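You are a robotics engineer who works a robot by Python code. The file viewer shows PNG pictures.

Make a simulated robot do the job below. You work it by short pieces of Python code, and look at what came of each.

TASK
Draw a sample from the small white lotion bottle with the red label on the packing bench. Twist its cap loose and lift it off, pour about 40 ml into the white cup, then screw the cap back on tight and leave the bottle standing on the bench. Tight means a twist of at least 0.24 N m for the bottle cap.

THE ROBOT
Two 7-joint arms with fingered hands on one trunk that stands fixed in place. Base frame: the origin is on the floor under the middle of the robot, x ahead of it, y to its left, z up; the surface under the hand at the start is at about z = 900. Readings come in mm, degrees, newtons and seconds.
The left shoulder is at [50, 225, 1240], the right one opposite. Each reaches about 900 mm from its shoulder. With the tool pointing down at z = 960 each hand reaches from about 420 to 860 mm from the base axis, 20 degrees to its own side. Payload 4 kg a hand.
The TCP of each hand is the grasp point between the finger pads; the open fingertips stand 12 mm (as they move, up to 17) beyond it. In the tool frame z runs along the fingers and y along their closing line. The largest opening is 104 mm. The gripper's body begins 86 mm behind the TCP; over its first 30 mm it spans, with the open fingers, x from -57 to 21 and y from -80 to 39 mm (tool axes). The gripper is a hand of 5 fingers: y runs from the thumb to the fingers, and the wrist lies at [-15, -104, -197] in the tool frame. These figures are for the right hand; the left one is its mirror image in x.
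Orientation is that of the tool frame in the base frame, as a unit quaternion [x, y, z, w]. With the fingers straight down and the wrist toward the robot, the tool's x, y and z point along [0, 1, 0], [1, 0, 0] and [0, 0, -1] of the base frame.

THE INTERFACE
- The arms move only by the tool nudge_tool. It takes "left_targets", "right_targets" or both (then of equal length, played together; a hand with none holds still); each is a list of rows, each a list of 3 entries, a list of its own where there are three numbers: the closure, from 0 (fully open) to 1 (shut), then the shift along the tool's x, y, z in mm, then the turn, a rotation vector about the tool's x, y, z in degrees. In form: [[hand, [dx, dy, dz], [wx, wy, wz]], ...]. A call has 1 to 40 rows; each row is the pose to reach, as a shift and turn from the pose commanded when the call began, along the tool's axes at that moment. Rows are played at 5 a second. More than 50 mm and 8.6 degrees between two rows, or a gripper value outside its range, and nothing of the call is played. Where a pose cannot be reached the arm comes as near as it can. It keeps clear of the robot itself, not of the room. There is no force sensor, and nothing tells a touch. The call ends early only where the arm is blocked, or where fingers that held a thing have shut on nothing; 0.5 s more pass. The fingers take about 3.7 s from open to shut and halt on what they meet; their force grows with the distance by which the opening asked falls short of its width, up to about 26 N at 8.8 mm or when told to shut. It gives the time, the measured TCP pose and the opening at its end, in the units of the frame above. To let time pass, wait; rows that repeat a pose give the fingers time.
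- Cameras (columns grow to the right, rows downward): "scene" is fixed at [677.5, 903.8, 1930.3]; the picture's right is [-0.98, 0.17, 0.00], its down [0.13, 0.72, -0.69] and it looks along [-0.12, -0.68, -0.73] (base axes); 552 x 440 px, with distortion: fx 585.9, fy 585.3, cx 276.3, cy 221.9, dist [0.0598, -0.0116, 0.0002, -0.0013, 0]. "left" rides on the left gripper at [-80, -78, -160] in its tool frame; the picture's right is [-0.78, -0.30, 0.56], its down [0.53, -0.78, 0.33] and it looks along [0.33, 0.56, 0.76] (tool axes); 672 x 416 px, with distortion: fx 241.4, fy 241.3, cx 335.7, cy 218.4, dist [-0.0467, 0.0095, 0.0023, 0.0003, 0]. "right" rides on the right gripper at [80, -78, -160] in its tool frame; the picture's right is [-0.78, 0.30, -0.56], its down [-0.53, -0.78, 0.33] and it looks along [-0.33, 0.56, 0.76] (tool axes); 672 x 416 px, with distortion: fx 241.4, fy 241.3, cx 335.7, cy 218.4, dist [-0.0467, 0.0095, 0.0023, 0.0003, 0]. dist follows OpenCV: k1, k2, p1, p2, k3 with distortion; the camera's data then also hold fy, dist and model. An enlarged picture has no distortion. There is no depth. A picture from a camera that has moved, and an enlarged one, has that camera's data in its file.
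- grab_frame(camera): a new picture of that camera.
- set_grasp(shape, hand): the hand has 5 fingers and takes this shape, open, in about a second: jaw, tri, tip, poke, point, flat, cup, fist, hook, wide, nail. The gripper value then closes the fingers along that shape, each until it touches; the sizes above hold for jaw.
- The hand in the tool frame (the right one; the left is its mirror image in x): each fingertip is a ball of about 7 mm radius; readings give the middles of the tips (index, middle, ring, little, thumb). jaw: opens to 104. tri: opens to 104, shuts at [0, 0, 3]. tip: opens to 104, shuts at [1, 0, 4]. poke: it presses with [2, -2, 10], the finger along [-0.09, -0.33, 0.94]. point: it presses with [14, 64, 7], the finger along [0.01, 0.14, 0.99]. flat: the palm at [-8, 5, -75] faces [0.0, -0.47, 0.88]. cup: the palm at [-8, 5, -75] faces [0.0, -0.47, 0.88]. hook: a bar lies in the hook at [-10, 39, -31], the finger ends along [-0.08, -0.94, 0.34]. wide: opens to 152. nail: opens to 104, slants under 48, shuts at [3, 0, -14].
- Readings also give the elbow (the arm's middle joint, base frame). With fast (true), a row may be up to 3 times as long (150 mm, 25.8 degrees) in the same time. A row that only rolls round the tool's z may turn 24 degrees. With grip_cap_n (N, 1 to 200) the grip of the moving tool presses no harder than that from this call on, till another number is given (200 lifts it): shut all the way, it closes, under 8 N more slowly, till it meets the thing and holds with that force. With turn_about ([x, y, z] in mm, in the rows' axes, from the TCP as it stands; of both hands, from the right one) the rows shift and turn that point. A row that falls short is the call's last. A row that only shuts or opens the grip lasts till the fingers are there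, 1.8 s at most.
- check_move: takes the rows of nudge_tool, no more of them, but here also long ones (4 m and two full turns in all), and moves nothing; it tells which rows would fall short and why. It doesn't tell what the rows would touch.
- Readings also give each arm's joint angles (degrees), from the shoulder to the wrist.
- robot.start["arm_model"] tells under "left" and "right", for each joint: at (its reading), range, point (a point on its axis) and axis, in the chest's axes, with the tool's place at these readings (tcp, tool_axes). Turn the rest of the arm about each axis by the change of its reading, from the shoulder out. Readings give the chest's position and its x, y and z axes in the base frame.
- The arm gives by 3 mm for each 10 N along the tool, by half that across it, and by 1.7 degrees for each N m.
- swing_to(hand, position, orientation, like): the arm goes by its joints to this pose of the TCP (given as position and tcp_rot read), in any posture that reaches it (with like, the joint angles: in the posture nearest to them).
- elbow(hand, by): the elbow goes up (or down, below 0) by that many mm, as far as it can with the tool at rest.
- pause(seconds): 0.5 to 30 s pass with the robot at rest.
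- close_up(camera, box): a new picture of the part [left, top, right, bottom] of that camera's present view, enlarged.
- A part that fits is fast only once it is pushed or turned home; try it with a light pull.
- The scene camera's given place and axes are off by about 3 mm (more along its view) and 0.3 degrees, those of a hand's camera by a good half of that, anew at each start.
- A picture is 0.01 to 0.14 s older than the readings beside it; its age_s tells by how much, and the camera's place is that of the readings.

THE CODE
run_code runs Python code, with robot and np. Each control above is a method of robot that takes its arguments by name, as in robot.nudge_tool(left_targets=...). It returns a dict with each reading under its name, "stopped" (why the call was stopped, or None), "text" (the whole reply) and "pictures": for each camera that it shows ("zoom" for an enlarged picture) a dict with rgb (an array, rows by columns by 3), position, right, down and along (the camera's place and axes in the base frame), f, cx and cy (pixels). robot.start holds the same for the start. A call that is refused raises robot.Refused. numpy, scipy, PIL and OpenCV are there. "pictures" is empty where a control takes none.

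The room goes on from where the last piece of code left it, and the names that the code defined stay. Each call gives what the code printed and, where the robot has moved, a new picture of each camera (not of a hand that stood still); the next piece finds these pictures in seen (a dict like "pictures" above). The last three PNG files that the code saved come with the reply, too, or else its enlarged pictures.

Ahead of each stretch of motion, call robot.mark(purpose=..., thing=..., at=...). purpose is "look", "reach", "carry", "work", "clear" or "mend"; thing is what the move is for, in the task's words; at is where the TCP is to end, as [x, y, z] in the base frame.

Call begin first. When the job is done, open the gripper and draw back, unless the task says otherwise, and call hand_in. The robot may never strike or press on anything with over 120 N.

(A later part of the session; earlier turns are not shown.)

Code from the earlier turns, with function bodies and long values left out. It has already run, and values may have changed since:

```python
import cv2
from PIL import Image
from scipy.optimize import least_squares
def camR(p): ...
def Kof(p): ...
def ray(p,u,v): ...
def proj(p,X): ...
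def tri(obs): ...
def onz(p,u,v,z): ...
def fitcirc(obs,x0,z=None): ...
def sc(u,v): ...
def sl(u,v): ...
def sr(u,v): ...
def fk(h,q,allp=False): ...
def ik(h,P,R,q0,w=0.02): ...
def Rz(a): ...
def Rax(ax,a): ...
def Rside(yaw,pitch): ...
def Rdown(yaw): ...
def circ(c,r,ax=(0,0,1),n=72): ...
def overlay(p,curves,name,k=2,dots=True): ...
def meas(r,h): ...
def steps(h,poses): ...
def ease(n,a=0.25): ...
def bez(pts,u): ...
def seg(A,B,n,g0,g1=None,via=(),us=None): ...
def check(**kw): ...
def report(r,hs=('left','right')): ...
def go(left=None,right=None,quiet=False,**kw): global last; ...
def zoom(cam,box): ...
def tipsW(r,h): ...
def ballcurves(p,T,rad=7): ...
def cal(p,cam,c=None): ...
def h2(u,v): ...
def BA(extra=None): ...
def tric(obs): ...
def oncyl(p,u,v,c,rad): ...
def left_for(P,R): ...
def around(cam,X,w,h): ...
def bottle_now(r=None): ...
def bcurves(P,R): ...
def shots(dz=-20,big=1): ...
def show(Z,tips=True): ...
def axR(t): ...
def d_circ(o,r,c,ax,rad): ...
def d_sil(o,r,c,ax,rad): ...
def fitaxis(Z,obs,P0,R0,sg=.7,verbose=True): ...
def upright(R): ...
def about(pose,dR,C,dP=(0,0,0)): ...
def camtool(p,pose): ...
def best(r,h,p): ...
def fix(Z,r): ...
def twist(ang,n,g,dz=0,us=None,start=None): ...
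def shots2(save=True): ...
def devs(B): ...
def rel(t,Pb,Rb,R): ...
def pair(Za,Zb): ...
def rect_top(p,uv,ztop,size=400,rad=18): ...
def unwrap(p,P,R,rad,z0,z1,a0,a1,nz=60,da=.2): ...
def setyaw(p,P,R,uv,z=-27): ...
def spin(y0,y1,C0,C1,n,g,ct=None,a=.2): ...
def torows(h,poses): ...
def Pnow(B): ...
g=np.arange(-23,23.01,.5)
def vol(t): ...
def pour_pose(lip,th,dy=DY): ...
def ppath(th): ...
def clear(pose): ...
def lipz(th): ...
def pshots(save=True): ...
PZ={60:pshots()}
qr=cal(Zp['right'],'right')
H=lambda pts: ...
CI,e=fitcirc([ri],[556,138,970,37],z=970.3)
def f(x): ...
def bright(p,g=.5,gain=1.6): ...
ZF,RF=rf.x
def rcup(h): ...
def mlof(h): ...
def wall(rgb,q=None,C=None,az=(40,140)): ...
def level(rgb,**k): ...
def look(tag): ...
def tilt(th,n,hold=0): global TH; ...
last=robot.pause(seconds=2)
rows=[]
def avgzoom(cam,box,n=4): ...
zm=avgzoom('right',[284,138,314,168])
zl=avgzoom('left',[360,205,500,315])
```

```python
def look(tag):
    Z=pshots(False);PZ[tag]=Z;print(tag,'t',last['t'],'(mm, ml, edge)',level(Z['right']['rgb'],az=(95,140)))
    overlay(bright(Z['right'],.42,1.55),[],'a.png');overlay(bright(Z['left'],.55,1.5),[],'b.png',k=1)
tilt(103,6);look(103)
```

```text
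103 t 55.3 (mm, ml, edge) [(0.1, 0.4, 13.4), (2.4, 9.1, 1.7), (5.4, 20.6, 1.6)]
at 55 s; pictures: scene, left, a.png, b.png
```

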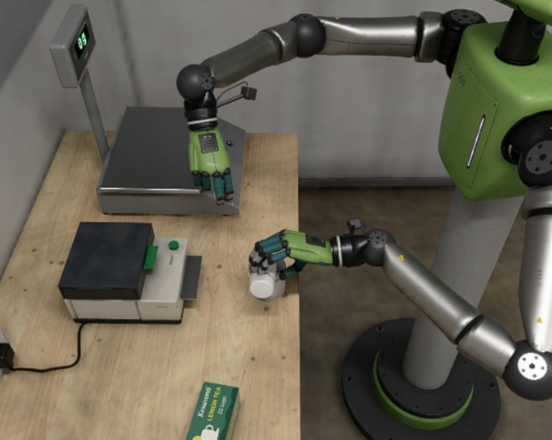

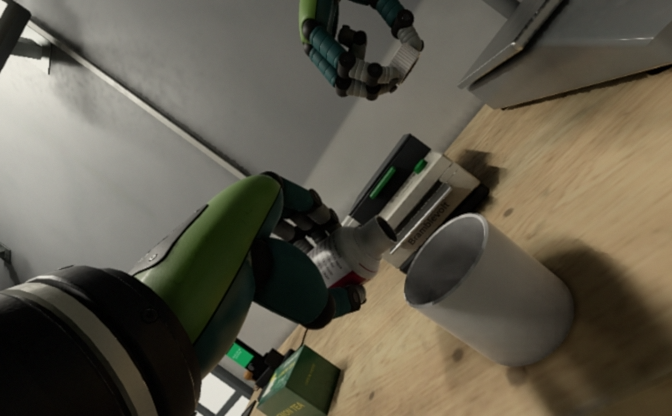

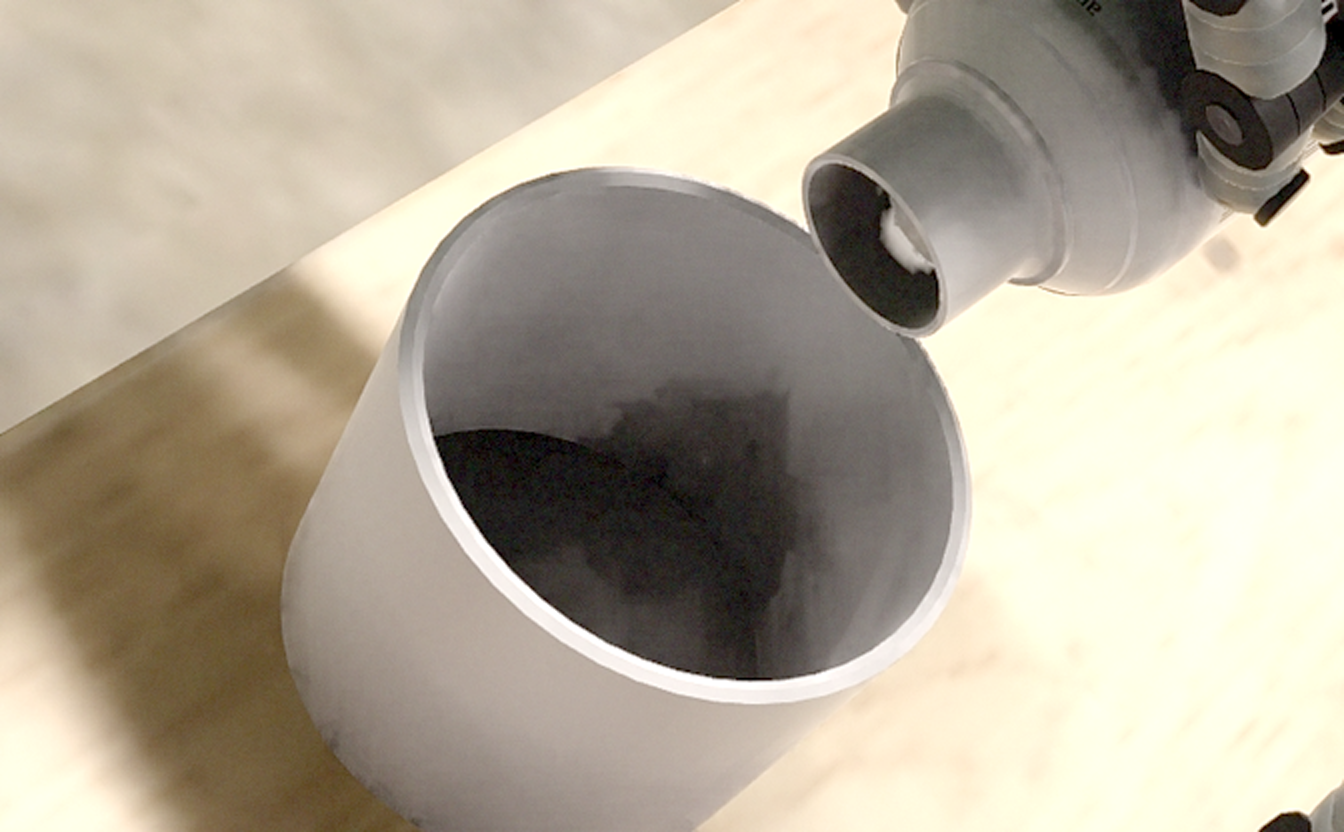

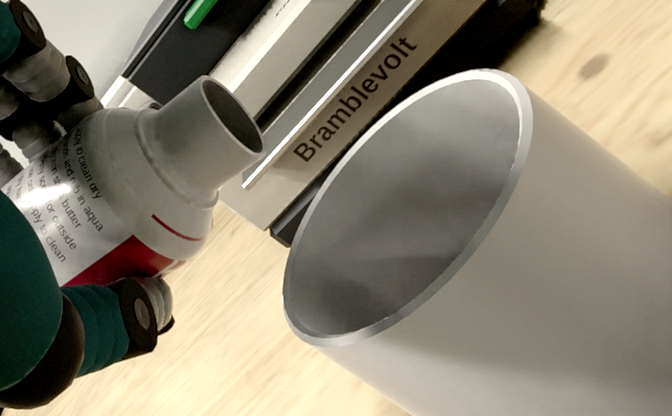

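```python
tilt(107,5);look(107)
```

```text
107 t 58.1 (mm, ml, edge) [(-0.1, -0.4, 13.9), (1.0, 3.8, 1.7), (10.5, 40.1, 1.4)]
at 58 s; pictures: scene, left, a.png, b.png
```

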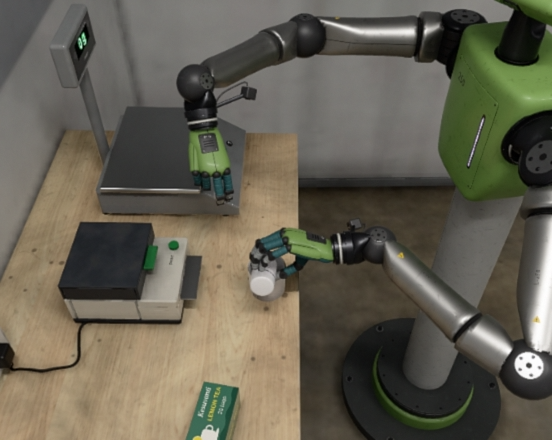

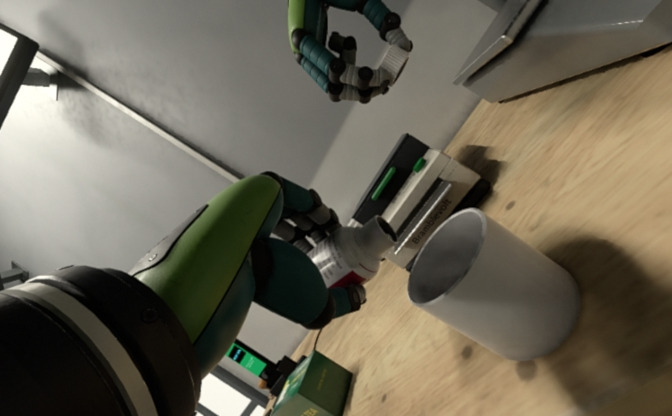

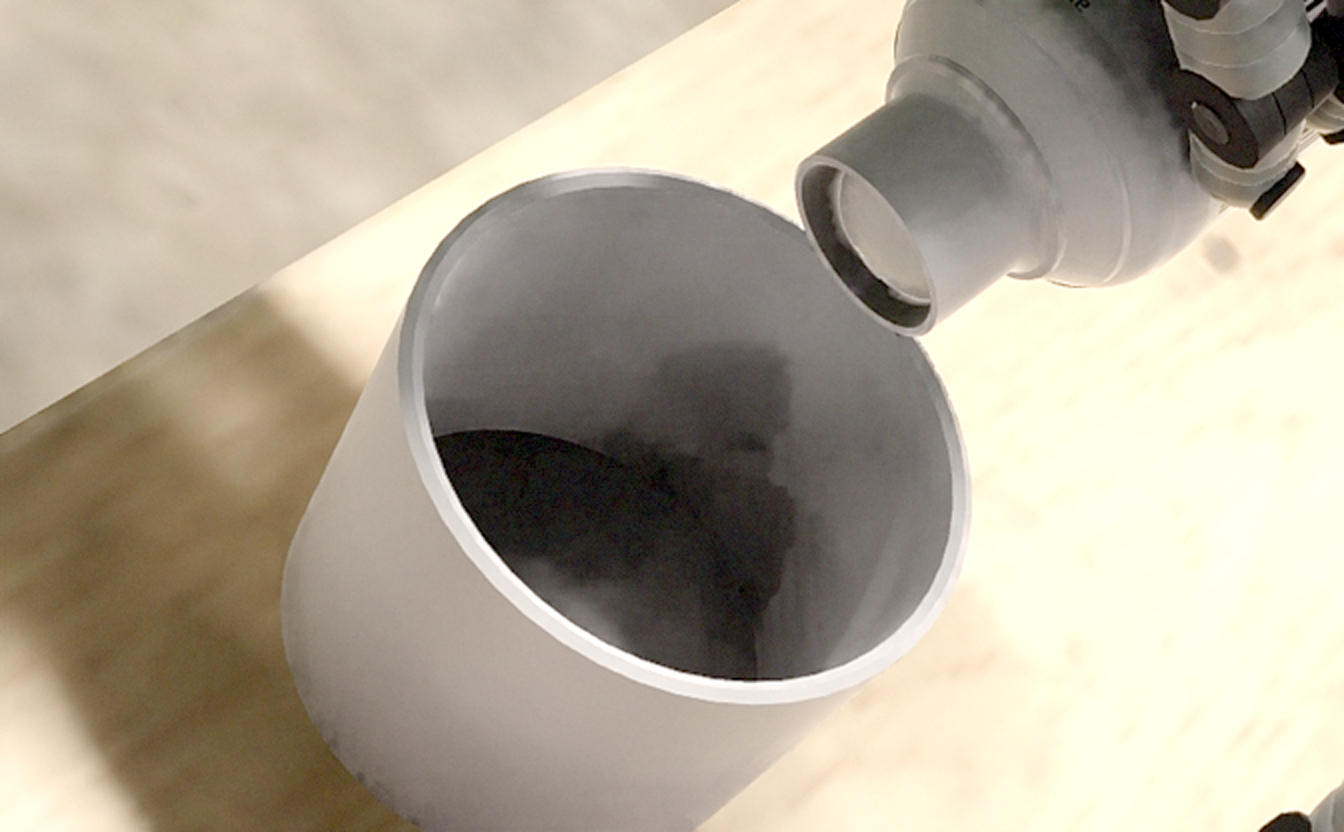

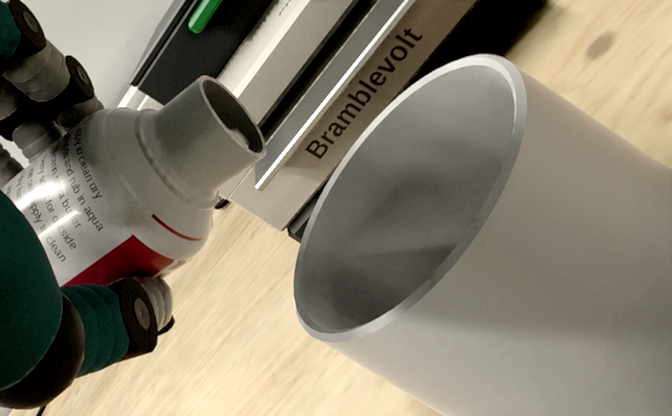

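```python
tilt(113,7);look(113)
```

```text
113 t 60.4 (mm, ml, edge) [(-0.0, -0.0, 8.0), (-4.8, -18.1, 3.3), (5.7, 21.7, 1.8)]
at 60 s; pictures: scene, left, a.png, b.png
```

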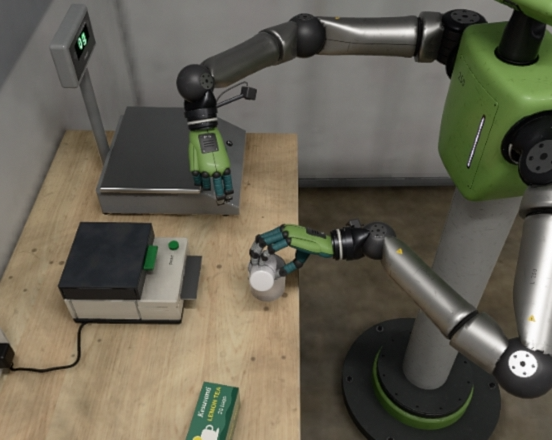

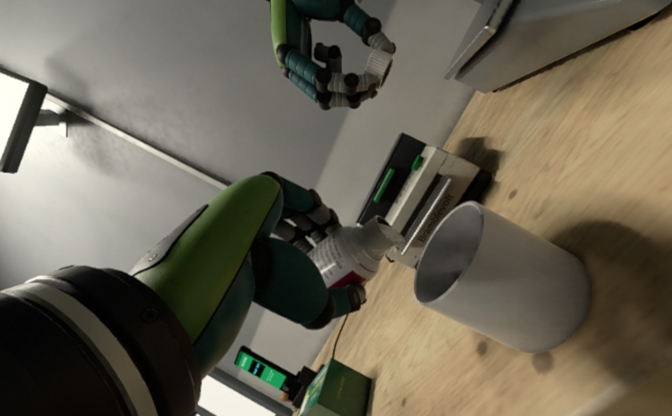

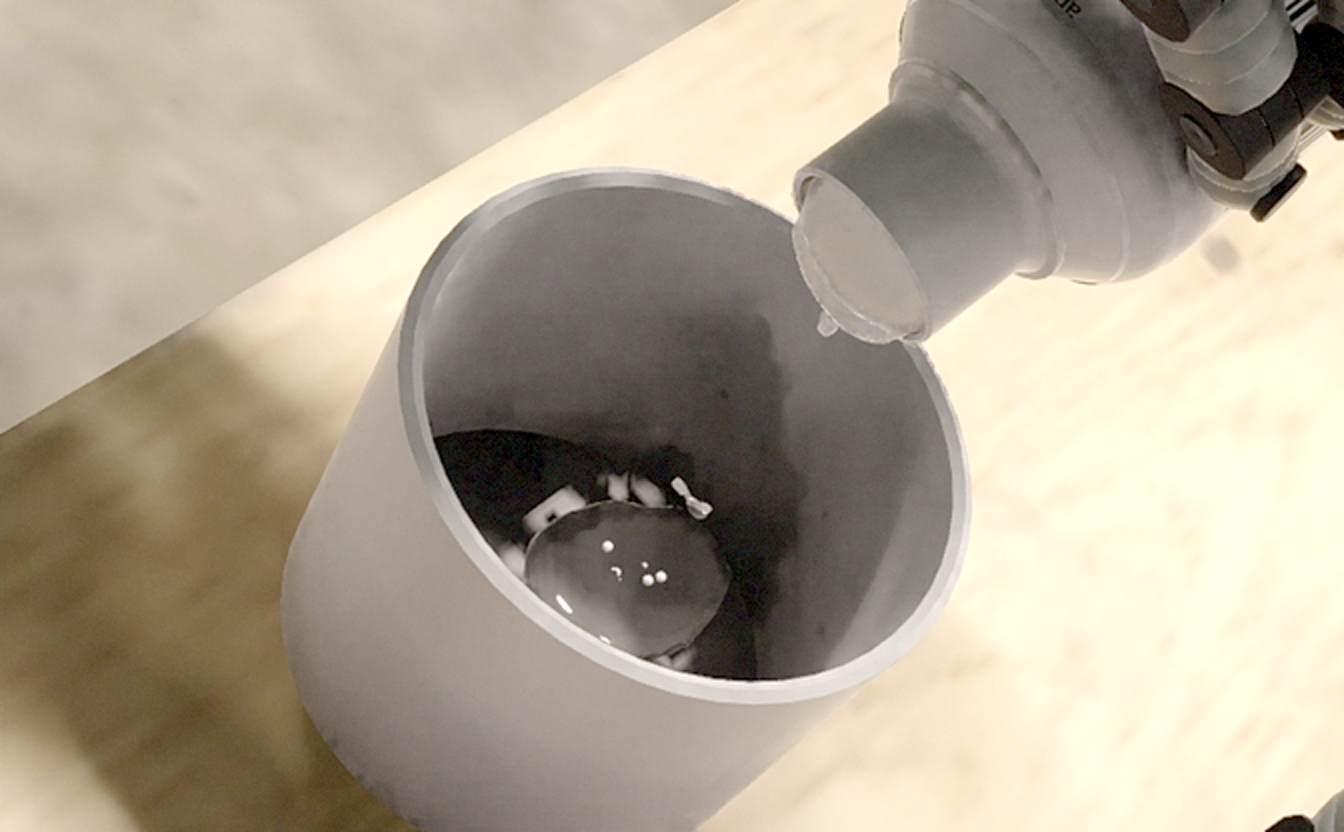

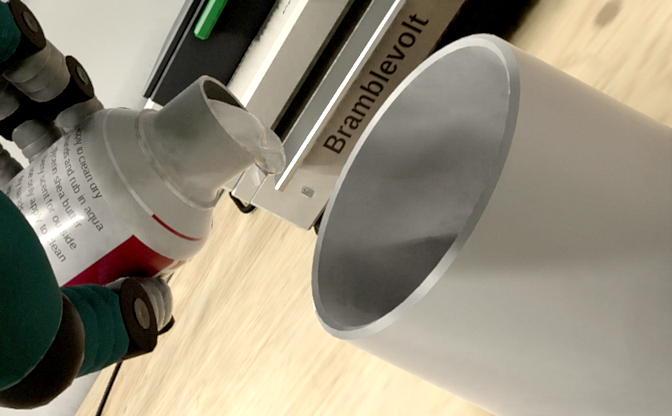

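```python
last=robot.pause(seconds=0.5);look('113b')
```

```text
113b t 64.3 (mm, ml, edge) [(-4.6, -17.4, 4.1), (-0.1, -0.4, 2.2), (5.9, 22.5, 1.8)]
at 64 s; pictures: scene, a.png, b.png
```

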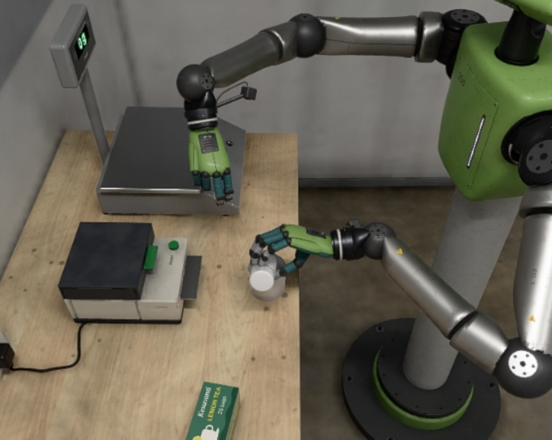

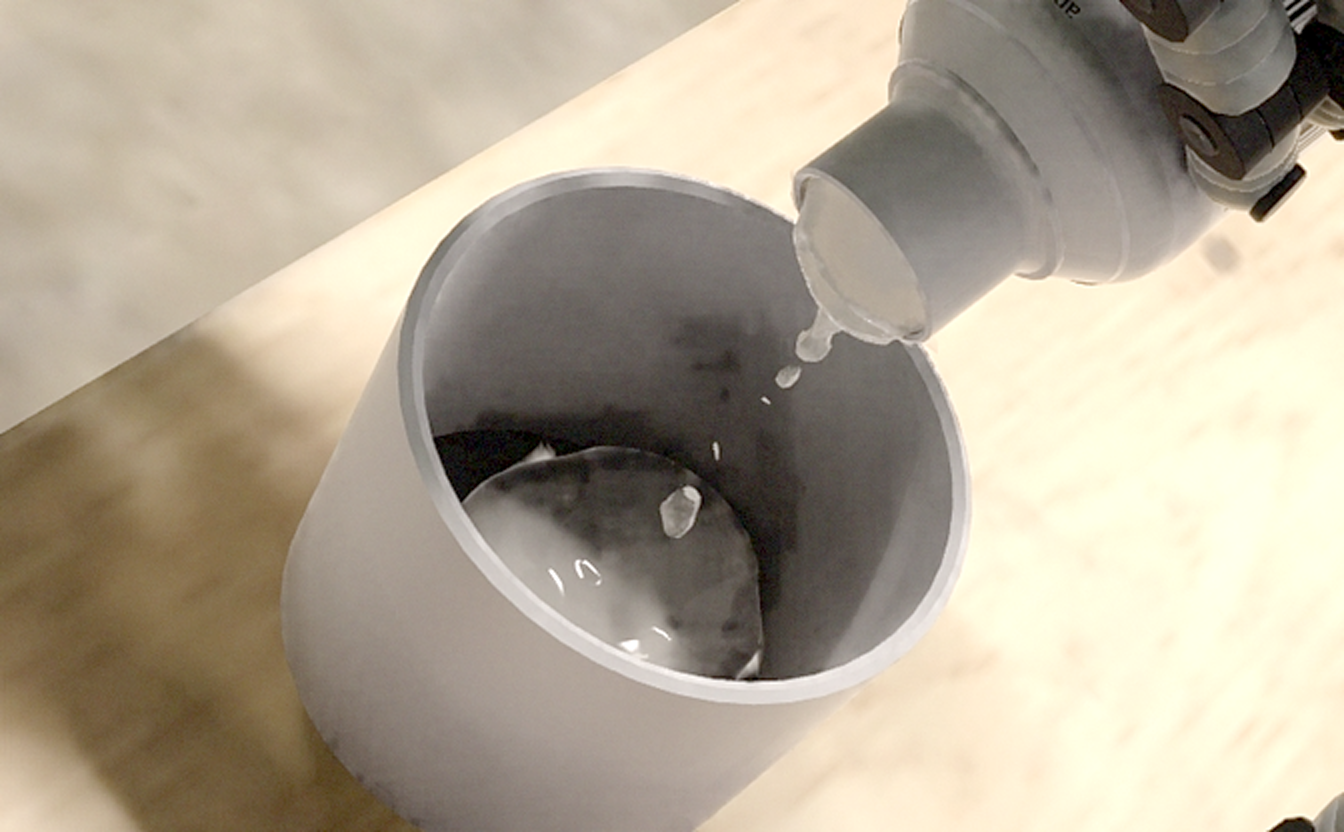

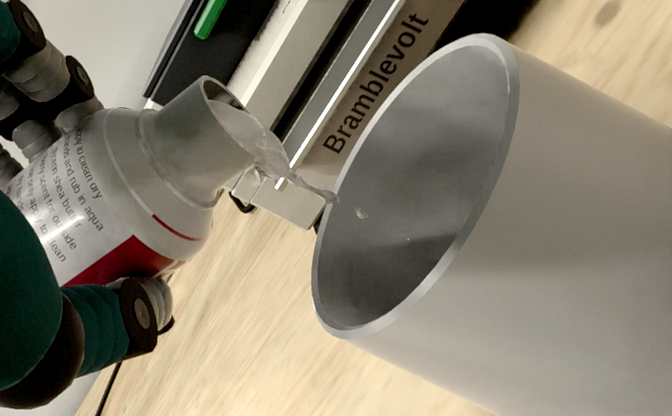

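```python
def look(tag):
    z=robot.close_up(camera='right',box=[215,135,335,215]);Z={'right':z['pictures']['zoom']};PZ[tag]=Z
    print(tag,'t',last['t'],z.get('t'),'(mm, ml, edge)',[level(Z['right']['rgb'],az=a)[:2] for a in((35,55),(85,105),(120,140))])
    overlay(bright(Z['right'],.42,1.55),[],'a.png')
last=robot.pause(seconds=0.5);look('113c')
```

```text
113c t 68.3 None (mm, ml, edge) [[(7.3, 27.8, 4.8), (10.2, 39.0, 4.3)], [(7.0, 26.7, 9.2), (10.4, 39.8, 6.0)], [(1.7, 6.4, 8.0), (3.4, 12.9, 6.4)]]
at 68 s; pictures: scene, a.png
```

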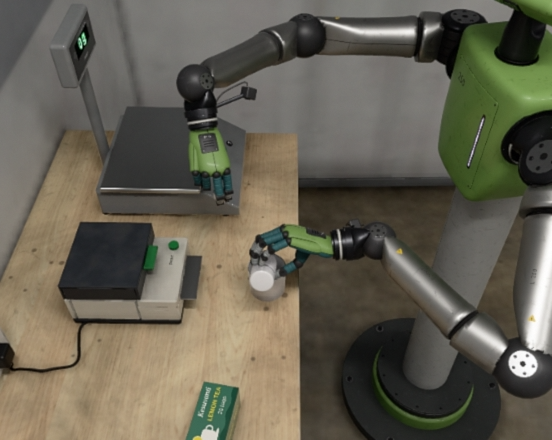

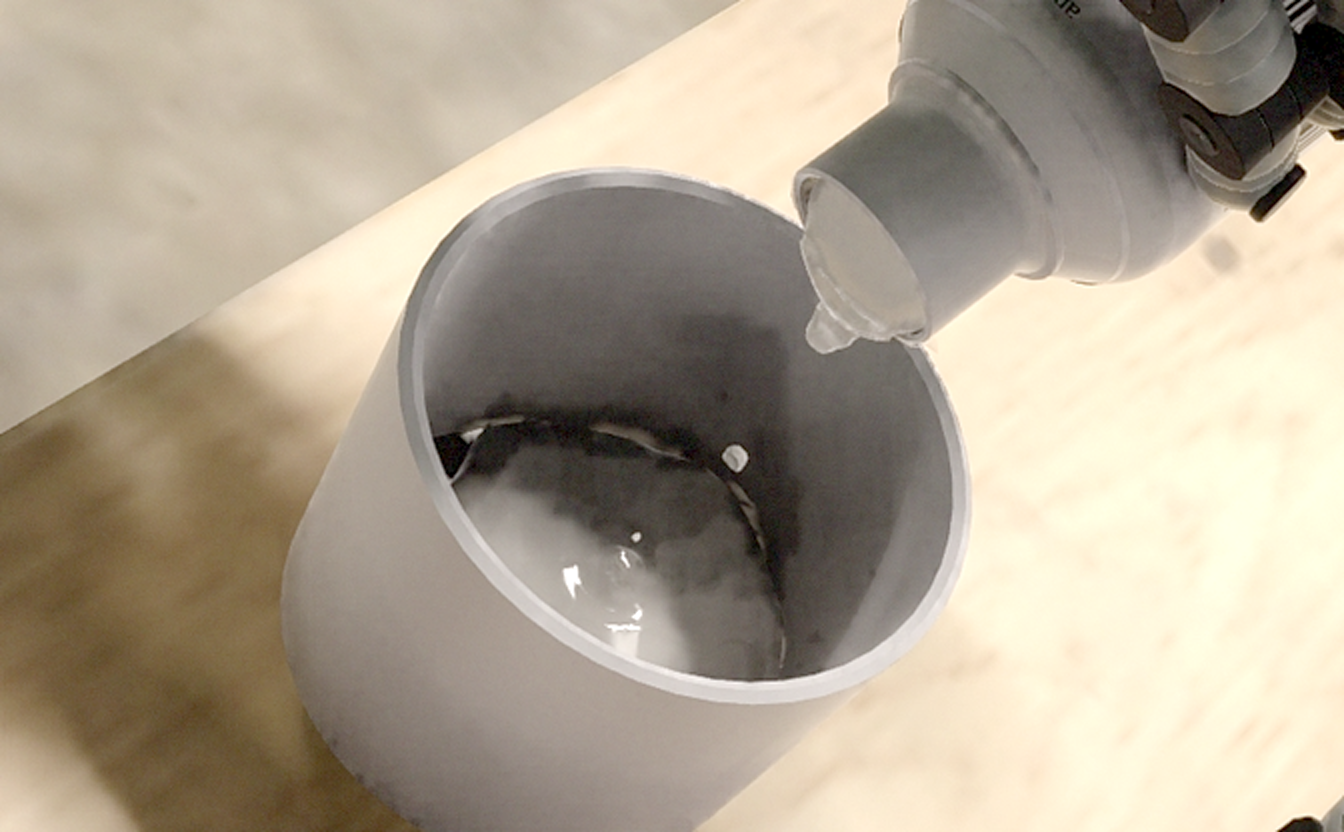

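```python
tilt(78,6);look('back');Z=pshots(False);overlay(bright(Z['left'],.55,1.5),[],'b.png',k=1)
```

```text
back t 73.3 None (mm, ml, edge) [[(14.3, 54.9, 11.9), (15.4, 59.1, 11.0)], [(9.8, 37.4, 4.2), (15.1, 58.0, 3.7)], [(5.5, 20.9, 12.1), (3.7, 14.1, 5.0)]]
at 74 s; pictures: scene, left, a.png, b.png
```

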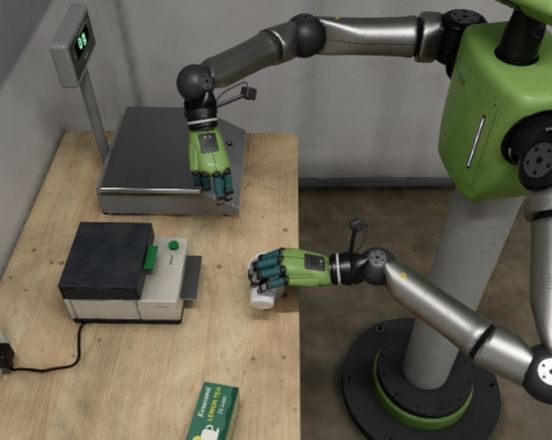

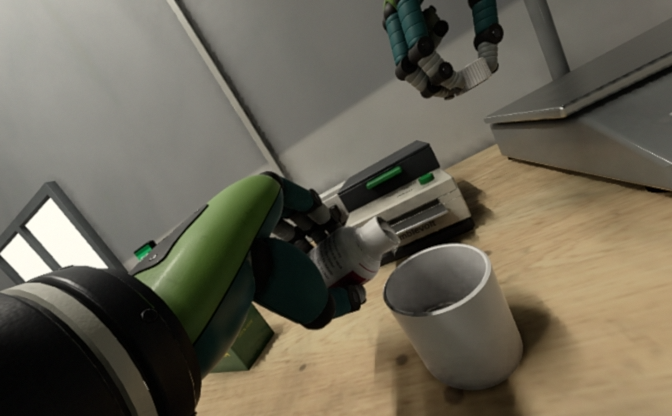

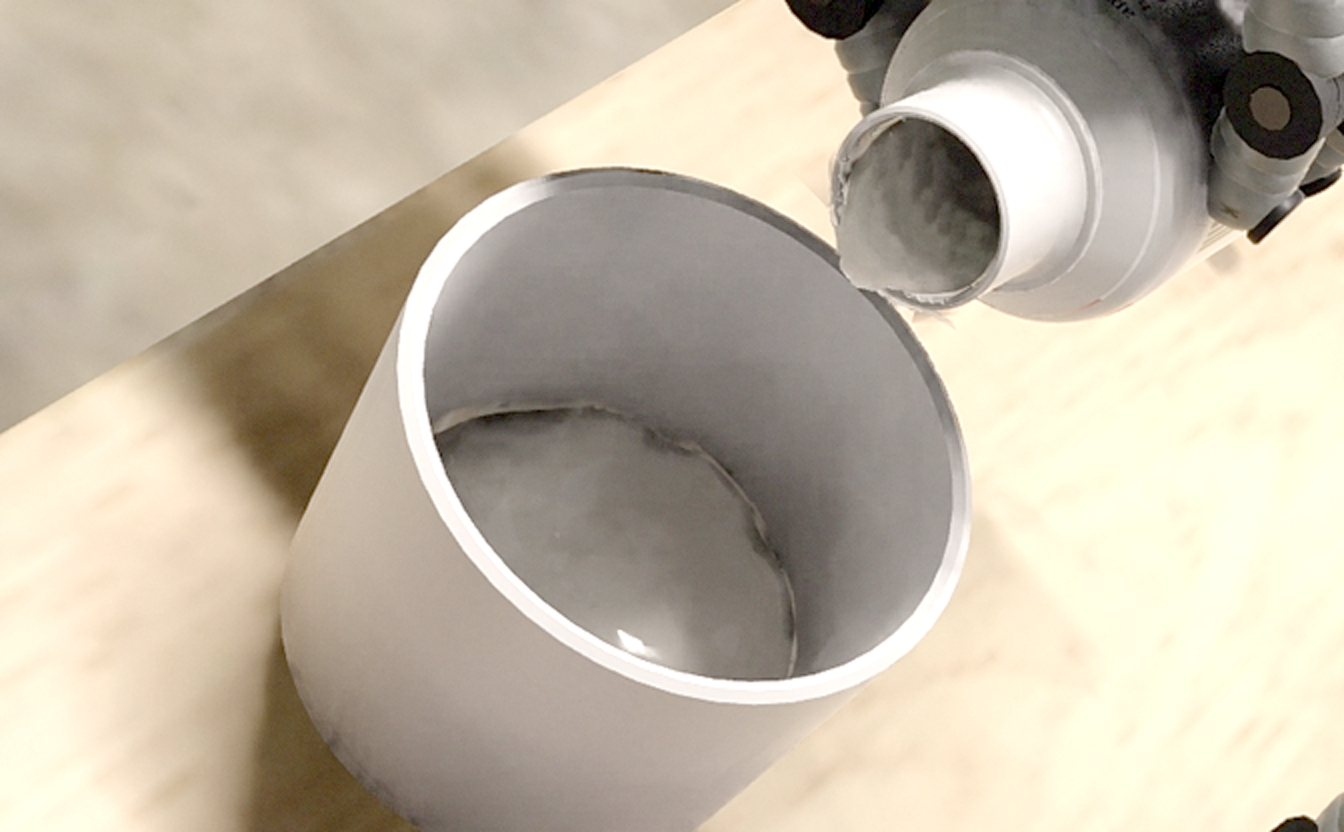

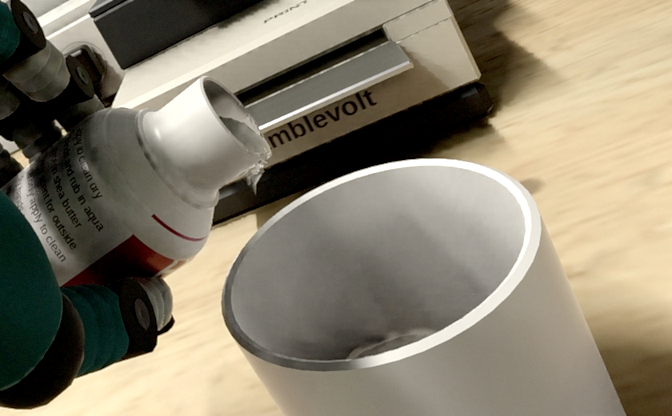

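```python
look('back2');Z=pshots(False);overlay(bright(Z['left'],.55,1.5),[],'b.png',k=2)
rows=[]
for k in ('113','113b','113c','back','back2'):
    hs,u=wall(PZ[k]['right']['rgb'],az=(15,165));im=np.clip(255*2.2*(np.maximum(u,0)/255)**.45-40,0,255).astype(np.uint8)
    for h in range(0,25,5): im[int((25-h)*10),::6]=(255,0,0)
    rows.append(im)
Image.fromarray(np.hstack(rows)).save('c.png')
```

```text
back2 t 73.3 None (mm, ml, edge) [[(15.3, 58.7, 14.5), (14.1, 54.1, 13.5)], [(11.5, 44.0, 6.0), (15.1, 58.0, 5.6)], [(5.5, 20.9, 12.1), (3.8, 14.4, 4.4)]]
Traceback (most recent call last):
  File "code56", line 4, in <module>
    hs,u=wall(PZ[k]['right']['rgb'],az=(15,165));im=np.clip(255*2.2*(np.maximum(u,0)/255)**.45-40,0,255).astype(np.uint8)
              ~~^^^
KeyError: '113'
at 74 s; pictures: a.png, b.png
```

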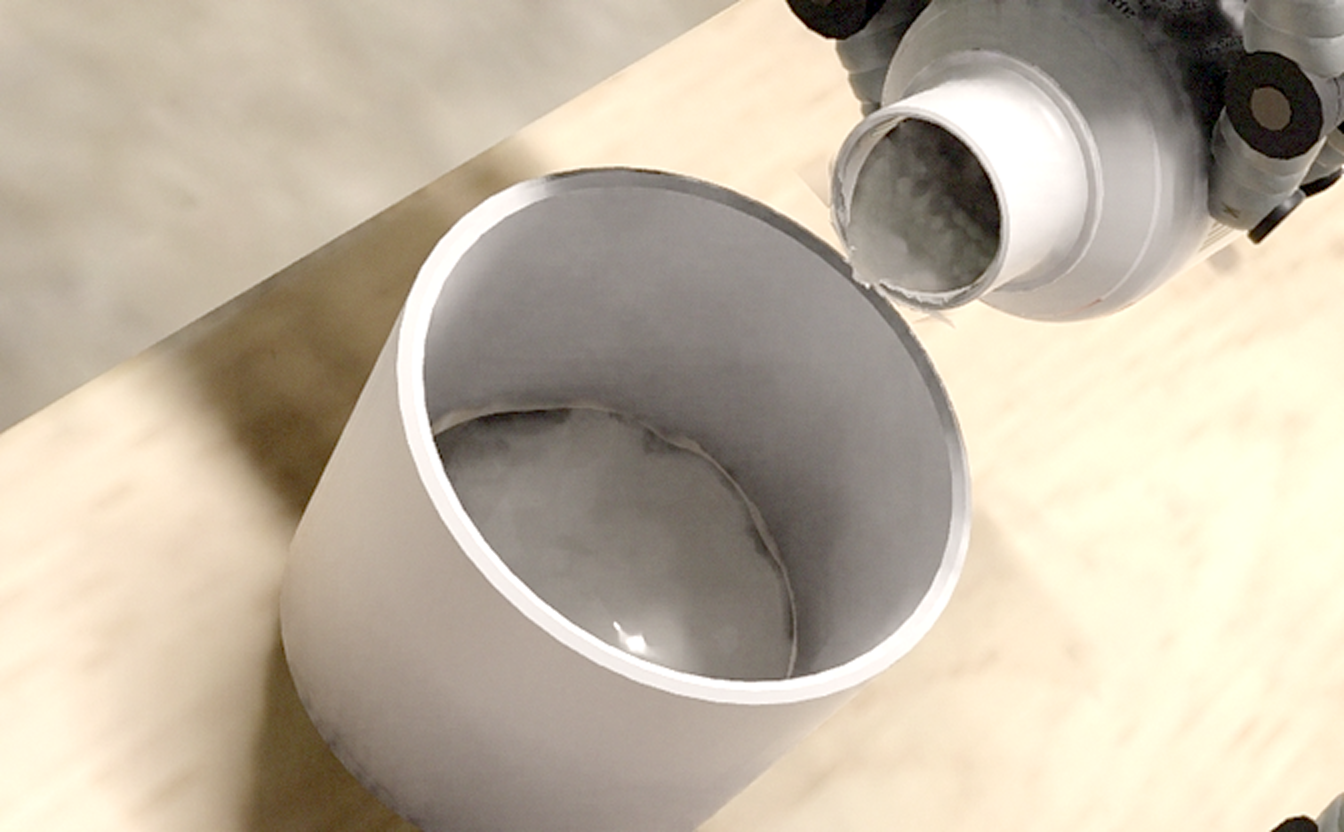

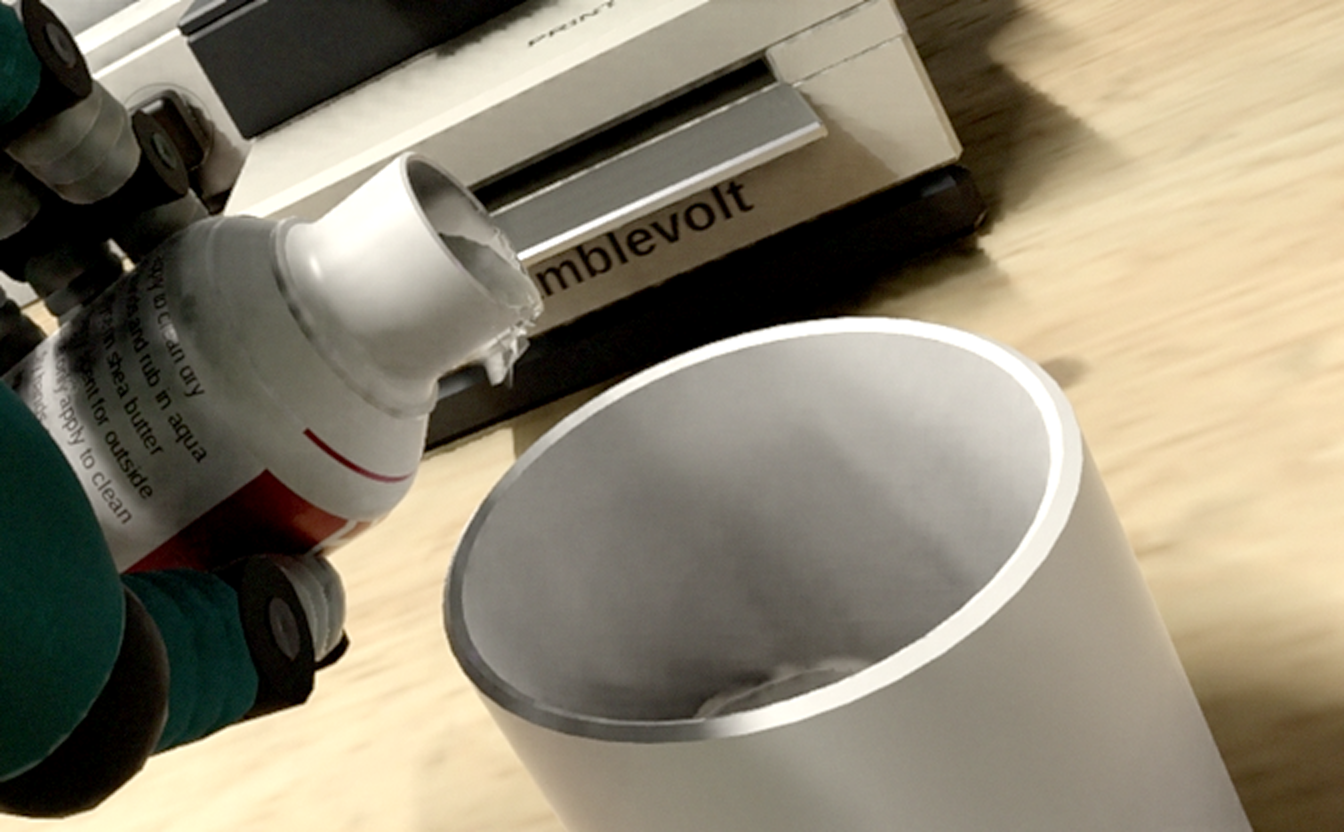

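```python
def wall2(rgb,q,C,az,top=30):
    hs=np.arange(top,-4,-.1);A,Hh=np.meshgrid(np.radians(np.arange(*az,.5)),hs)
    W=np.c_[C[0]+(rcup(Hh)*np.cos(A)).ravel(),C[1]+(rcup(Hh)*np.sin(A)).ravel(),ZF+Hh.ravel()]
    m=proj(q,W).reshape(*A.shape,2).astype(np.float32);u=cv2.remap(rgb.astype(np.float32),m[...,0],m[...,1],cv2.INTER_CUBIC)
    im=np.clip(255*2.0*(np.maximum(u,0)/255)**.45-40,0,255).astype(np.uint8)
    for h in range(0,top,5): im[int((top-h)*10),::20]=(255,0,0)
    return im
def onwall(q,C,u,v):
    o,r=ray(q,u,v);rad=35.
    for i in range(3):
        a=r[:2]@r[:2];b=2*r[:2]@(o[:2]-C[:2]);cc=(o[:2]-C[:2])@(o[:2]-C[:2])-rad**2;X=o+r*(-b+np.sqrt(b*b-4*a*cc))/2/a;rad=rcup(X[2]-ZF)
    return round(np.degrees(np.arctan2(X[1]-C[1],X[0]-C[0]))),round(float(X[2]-ZF),1)
print([onwall(qr,CI,*h2(*uv)) for uv in[(795,670),(795,620),(780,558),(750,503),(700,452),(640,422),(585,406),(520,407),(470,415),(440,428)]])
Zf,Bf=fix(Z,last);ql2=cal(Zf['left'],'left')
CL,e=fitcirc([(ql2,H([(462,600),(860,331),(1052,465),(660,720),(620,403),(930,640)]))],[555,138,970,37],z=970.3);print(CL,e)
print([onwall(ql2,CL,*h2(*uv)) for uv in[(700,714),(740,690),(780,676),(820,668),(855,665)]])
for nm,pts in(('1',[(524,580),(545,528),(610,501),(690,515),(728,570),(712,625),(665,652)]),('2',[(465,498),(520,463),(605,446),(690,472),(745,540),(763,620),(745,670)])):
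    for h in (2,5): print(nm,h,fitcirc([(qr,H(pts))],[558,146,905,20],z=ZF+h))
Image.fromarray(np.hstack([wall2(PZ[k]['right']['rgb'],qr,CI,(15,165)) for k in ('113b','113c','back2')]+[wall2(Z['left']['rgb'],ql2,CL,(-60,50))])).save('a.png')
```

```text
[(19, 16.2), (35, 15.0), (53, 14.8), (69, 14.8), (87, 14.2), (104, 12.0), (117, 10.4), (132, 6.9), (145, 5.0), (152, 2.6)]
[555.3  136.75 970.3   36.69] 0.5956544454215518
[(27, 15.4), (15, 14.0), (4, 12.3), (-6, 10.7), (-14, 9.2)]
1 2 (array([560.19, 154.52, 905.9 ,  15.25]), np.float64(2.2561625465599793))
1 5 (array([560.16, 152.55, 908.9 ,  15.11]), np.float64(2.236222002834987))
2 2 (array([559.03, 152.09, 905.9 ,  24.53]), np.float64(1.161816568625607))
2 5 (array([559.01, 150.14, 908.9 ,  24.31]), np.float64(1.1515676809948765))
at 74 s; pictures: a.png
```

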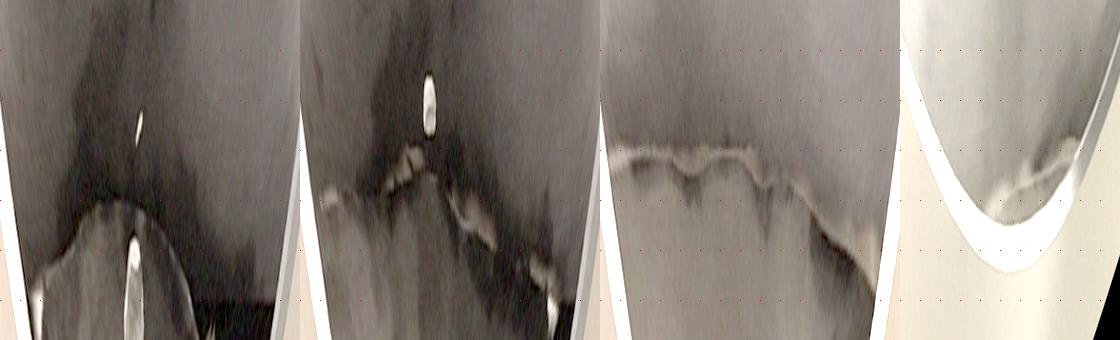

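```python
tilt(36,8)
zr=avgzoom('right',[215,135,335,215],3);zl=around('left',[555,138,935],130,110);zs=zoom('scene',[227,240,307,310])
overlay(bright(zr,.5,1.55),[],'a.png');overlay(bright(zl,.6,1.4),[],'b.png');overlay(zs,[],'c.png',k=1);r36=last
```

```text
at 76 s; pictures: scene, left, a.png, b.png, c.png
```

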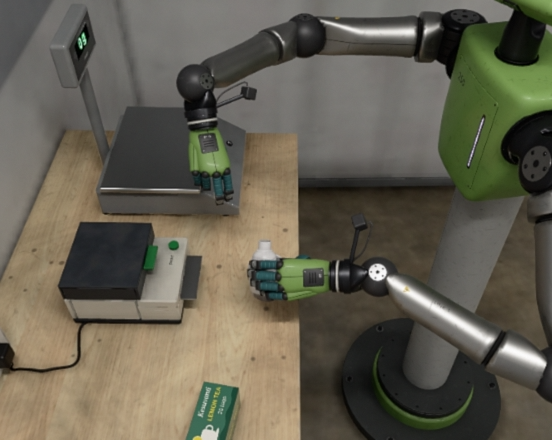

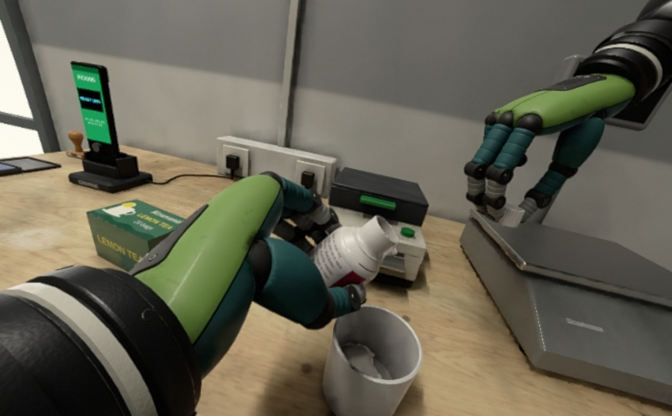

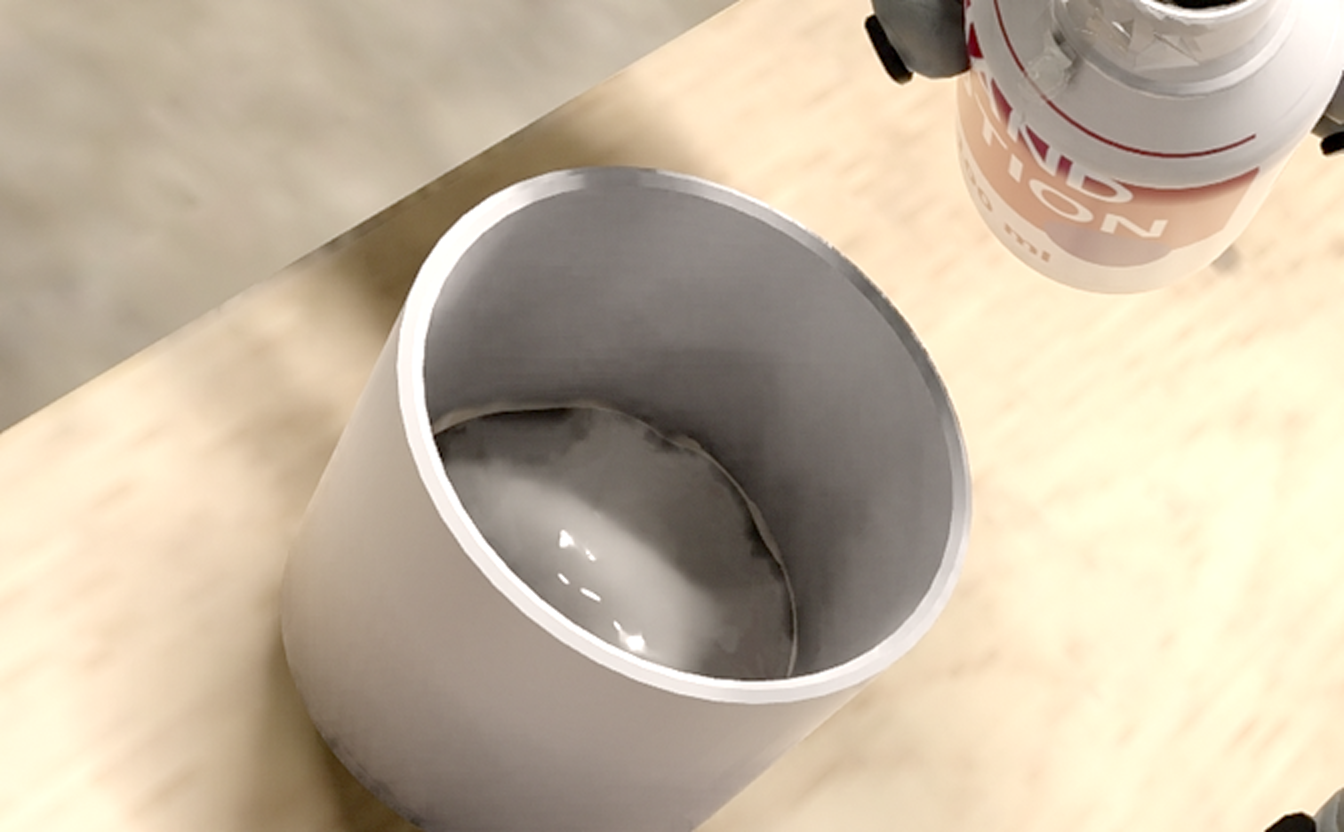

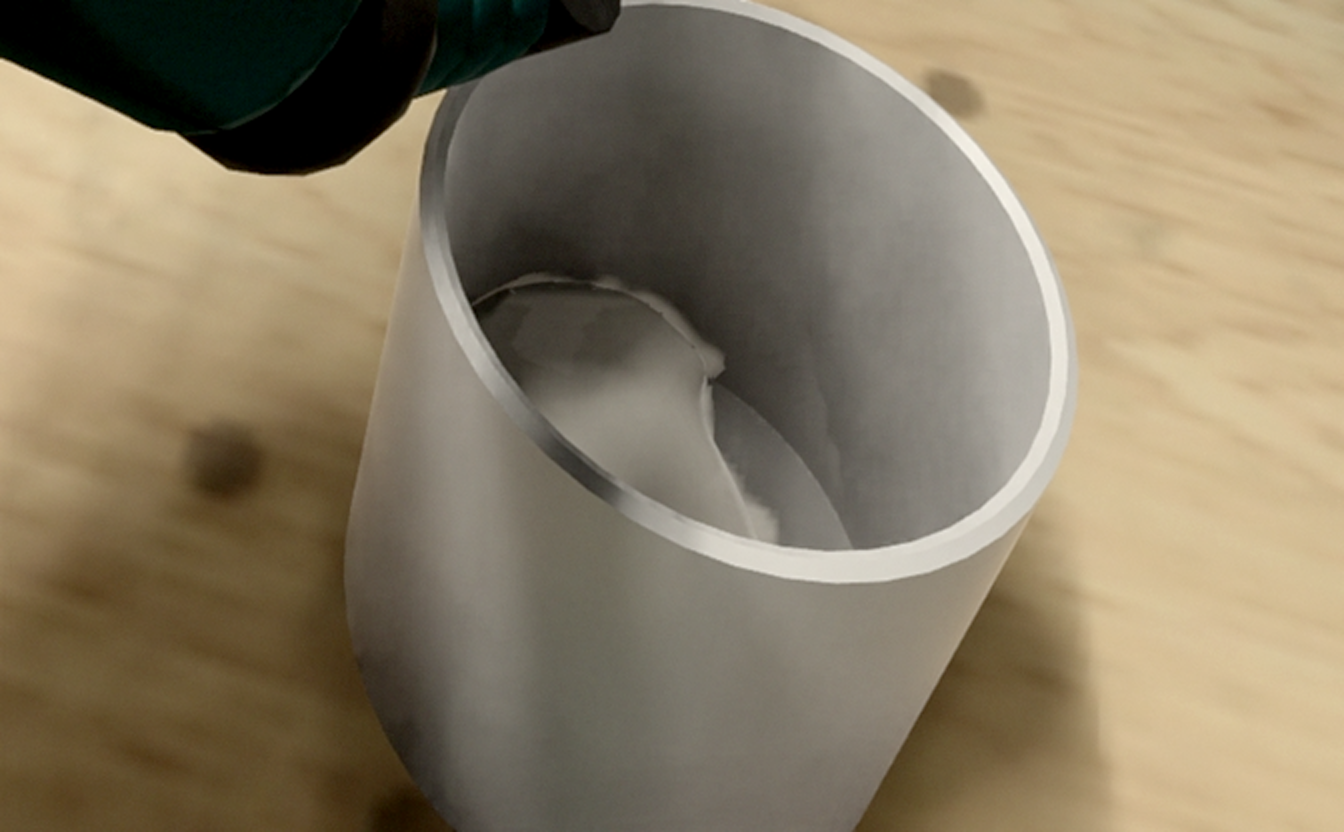

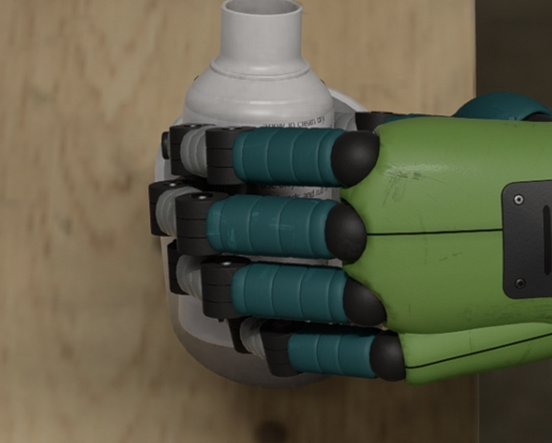

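```python
Zf,Bf=fix({'left':zl},last);ql3=cal(Zf['left'],'left')
CL3,e=fitcirc([(ql3,H([(443,200),(700,8),(900,95),(1051,360),(840,549),(640,495),(520,385),(1010,480)]))],[555,138,970,37],z=970.3);print(CL3,e)
print('wall',[onwall(ql3,CL3,*h2(*uv)) for uv in[(478,302),(510,287),(560,283),(620,291),(665,315),(695,347),(707,375)]])
print('floor edge',[onwall(ql3,CL3,*h2(*uv)) for uv in[(722,387),(780,435),(825,492),(848,545)]])
for h in (0,2,4): print(h,[(onz(ql3,*h2(*uv),ZF+h)[:2]-CL3[:2]).round(1).tolist() for uv in[(712,400),(716,440),(735,490),(755,535)]])
def topv(rgb,q,C,h,n=280):
    g=np.linspace(-35,35,n);X,Y=np.meshgrid(g,-g);W=np.c_[C[0]+X.ravel(),C[1]+Y.ravel(),np.full(X.size,ZF+h)]
    m=proj(q,W).reshape(n,n,2).astype(np.float32);u=cv2.remap(rgb.astype(np.float32).mean(2),m[...,0],m[...,1],cv2.INTER_LINEAR)
    o=q['position'];T=W+(o-W)*((970.3-W[:,2])/(o[2]-W[:,2]))[:,None]
    vis=(np.linalg.norm(T[:,:2]-C[:2],axis=1)<36).reshape(n,n)&(X**2+Y**2<35**2)
    return u,vis,X,Y
a=[];b=[]
for h in range(6,26,2):
    u1,v1,X,Y=topv(zr['rgb'],qr,CI,h);u2,v2,_,_=topv(zl['rgb'],ql3,CL3,h);m=v1&v2&(X**2+Y**2<29**2)&(u1<np.percentile(u1[v1],96))
    print(h,m.sum(),round(np.corrcoef(u1[m],u2[m])[0,1],3))
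    if h in(10,14,18,22):
        nz=lambda u,v:np.clip((u-np.percentile(u[v],2))/(np.percentile(u[v],97)-np.percentile(u[v],2))*255,0,255)*v
        a.append(nz(u1,v1));b.append(nz(u2,v2))
im=np.vstack([np.hstack(a),np.hstack(b)]).astype(np.uint8);Image.fromarray(cv2.applyColorMap(im,cv2.COLORMAP_TURBO)[...,::-1]).save('a.png')
```

```text
[556.96 136.71 970.3   36.91] 0.30048751570708276
wall [(39, 14.6), (29, 14.2), (15, 12.2), (-2, 10.7), (-14, 8.0), (-23, 4.2), (-28, 0.2)]
floor edge [(-33, -0.3), (-50, -0.1), (-66, 0.2), (-78, -0.8)]
0 [[26.7, -16.7], [20.4, -16.4], [13.2, -18.0], [7.0, -19.9]]
2 [[25.2, -16.0], [19.0, -15.6], [11.8, -17.3], [5.7, -19.1]]
4 [[23.8, -15.3], [17.6, -14.9], [10.5, -16.6], [4.4, -18.4]]
6 974 0.959
8 1603 0.97
10 2447 0.984
12 3460 0.99
14 4601 0.984
16 5796 0.953
18 6962 0.906
20 8151 0.856
22 9404 0.808
24 10748 0.747
at 76 s; pictures: a.png
```

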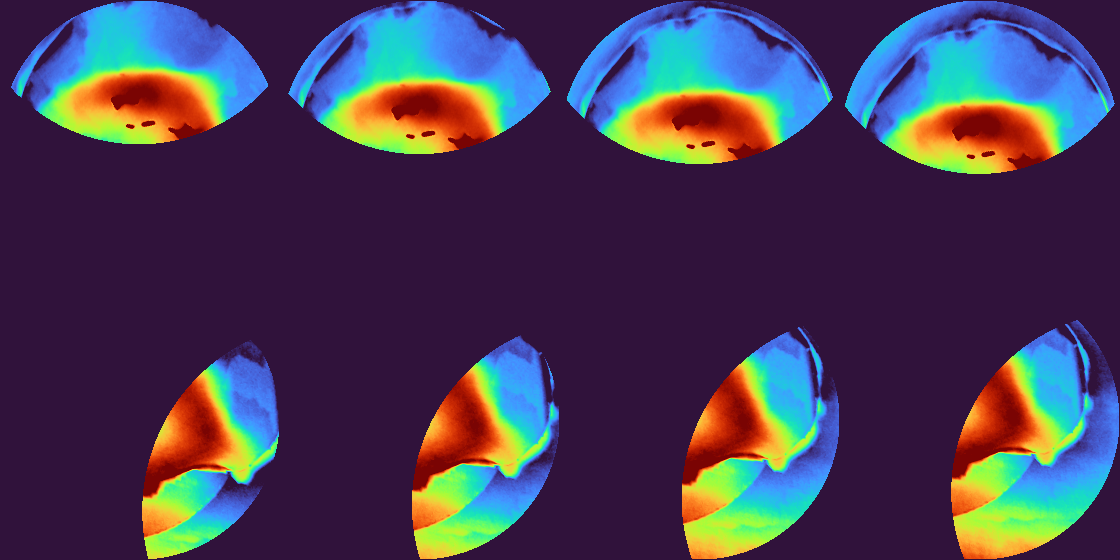

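```python
from matplotlib.path import Path
from scipy.spatial import cKDTree
g=np.arange(-35,35.01,.5);X,Y=np.meshgrid(g,g);inc=X**2+Y**2<34.9**2
wd=[(35,14.7),(53,14.5),(69,14.5),(87,14),(104,12),(117,10.4),(132,6.9),(145,4.5),(29,14.2),(15,12.6),(-2,10.9),(-14,8.3),(-23,4.2)]
hp=np.array([[35*np.cos(np.radians(a)),35*np.sin(np.radians(a)),h] for a,h in wd]+[[17,8,12.3]])
for nm,mid in(('small',[(-8,-14),(-19,-4),(-26,6)]),('mid',[(-10,-16),(-22,-6),(-29,4)]),('large',[(-10,-20),(-24,-11),(-31,2)])):
    ed=np.array([(31,-16.4),(20,-16.4),(13,-18),(7,-19.5)]+mid+[(-32,14)])
    dense=np.vstack([np.linspace(a,b,30) for a,b in zip(ed[:-1],ed[1:])]);kd=cKDTree(dense)
    cov=Path(np.vstack([ed,[[-50,20],[-50,50],[50,50],[50,-16]]])).contains_points(np.c_[X.ravel(),Y.ravel()]).reshape(X.shape)&inc
    dd=kd.query(hp[:,:2])[0];pf=least_squares(lambda x:x[0]*dd**x[1]-hp[:,2],[2.4,.5])
    Hm=pf.x[0]*kd.query(np.c_[X[cov],Y[cov]])[0]**pf.x[1]
    print(nm,pf.x,'area',cov.sum()*.25,'ml',round(Hm.sum()*.25/1000,1),pf.fun.round(1))
```

```text
Traceback (most recent call last):
  File "code60", line 2, in <module>
    from matplotlib.path import Path
ModuleNotFoundError: No module named 'matplotlib'
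at 76 s; pictures: none, as the robot has not moved
```

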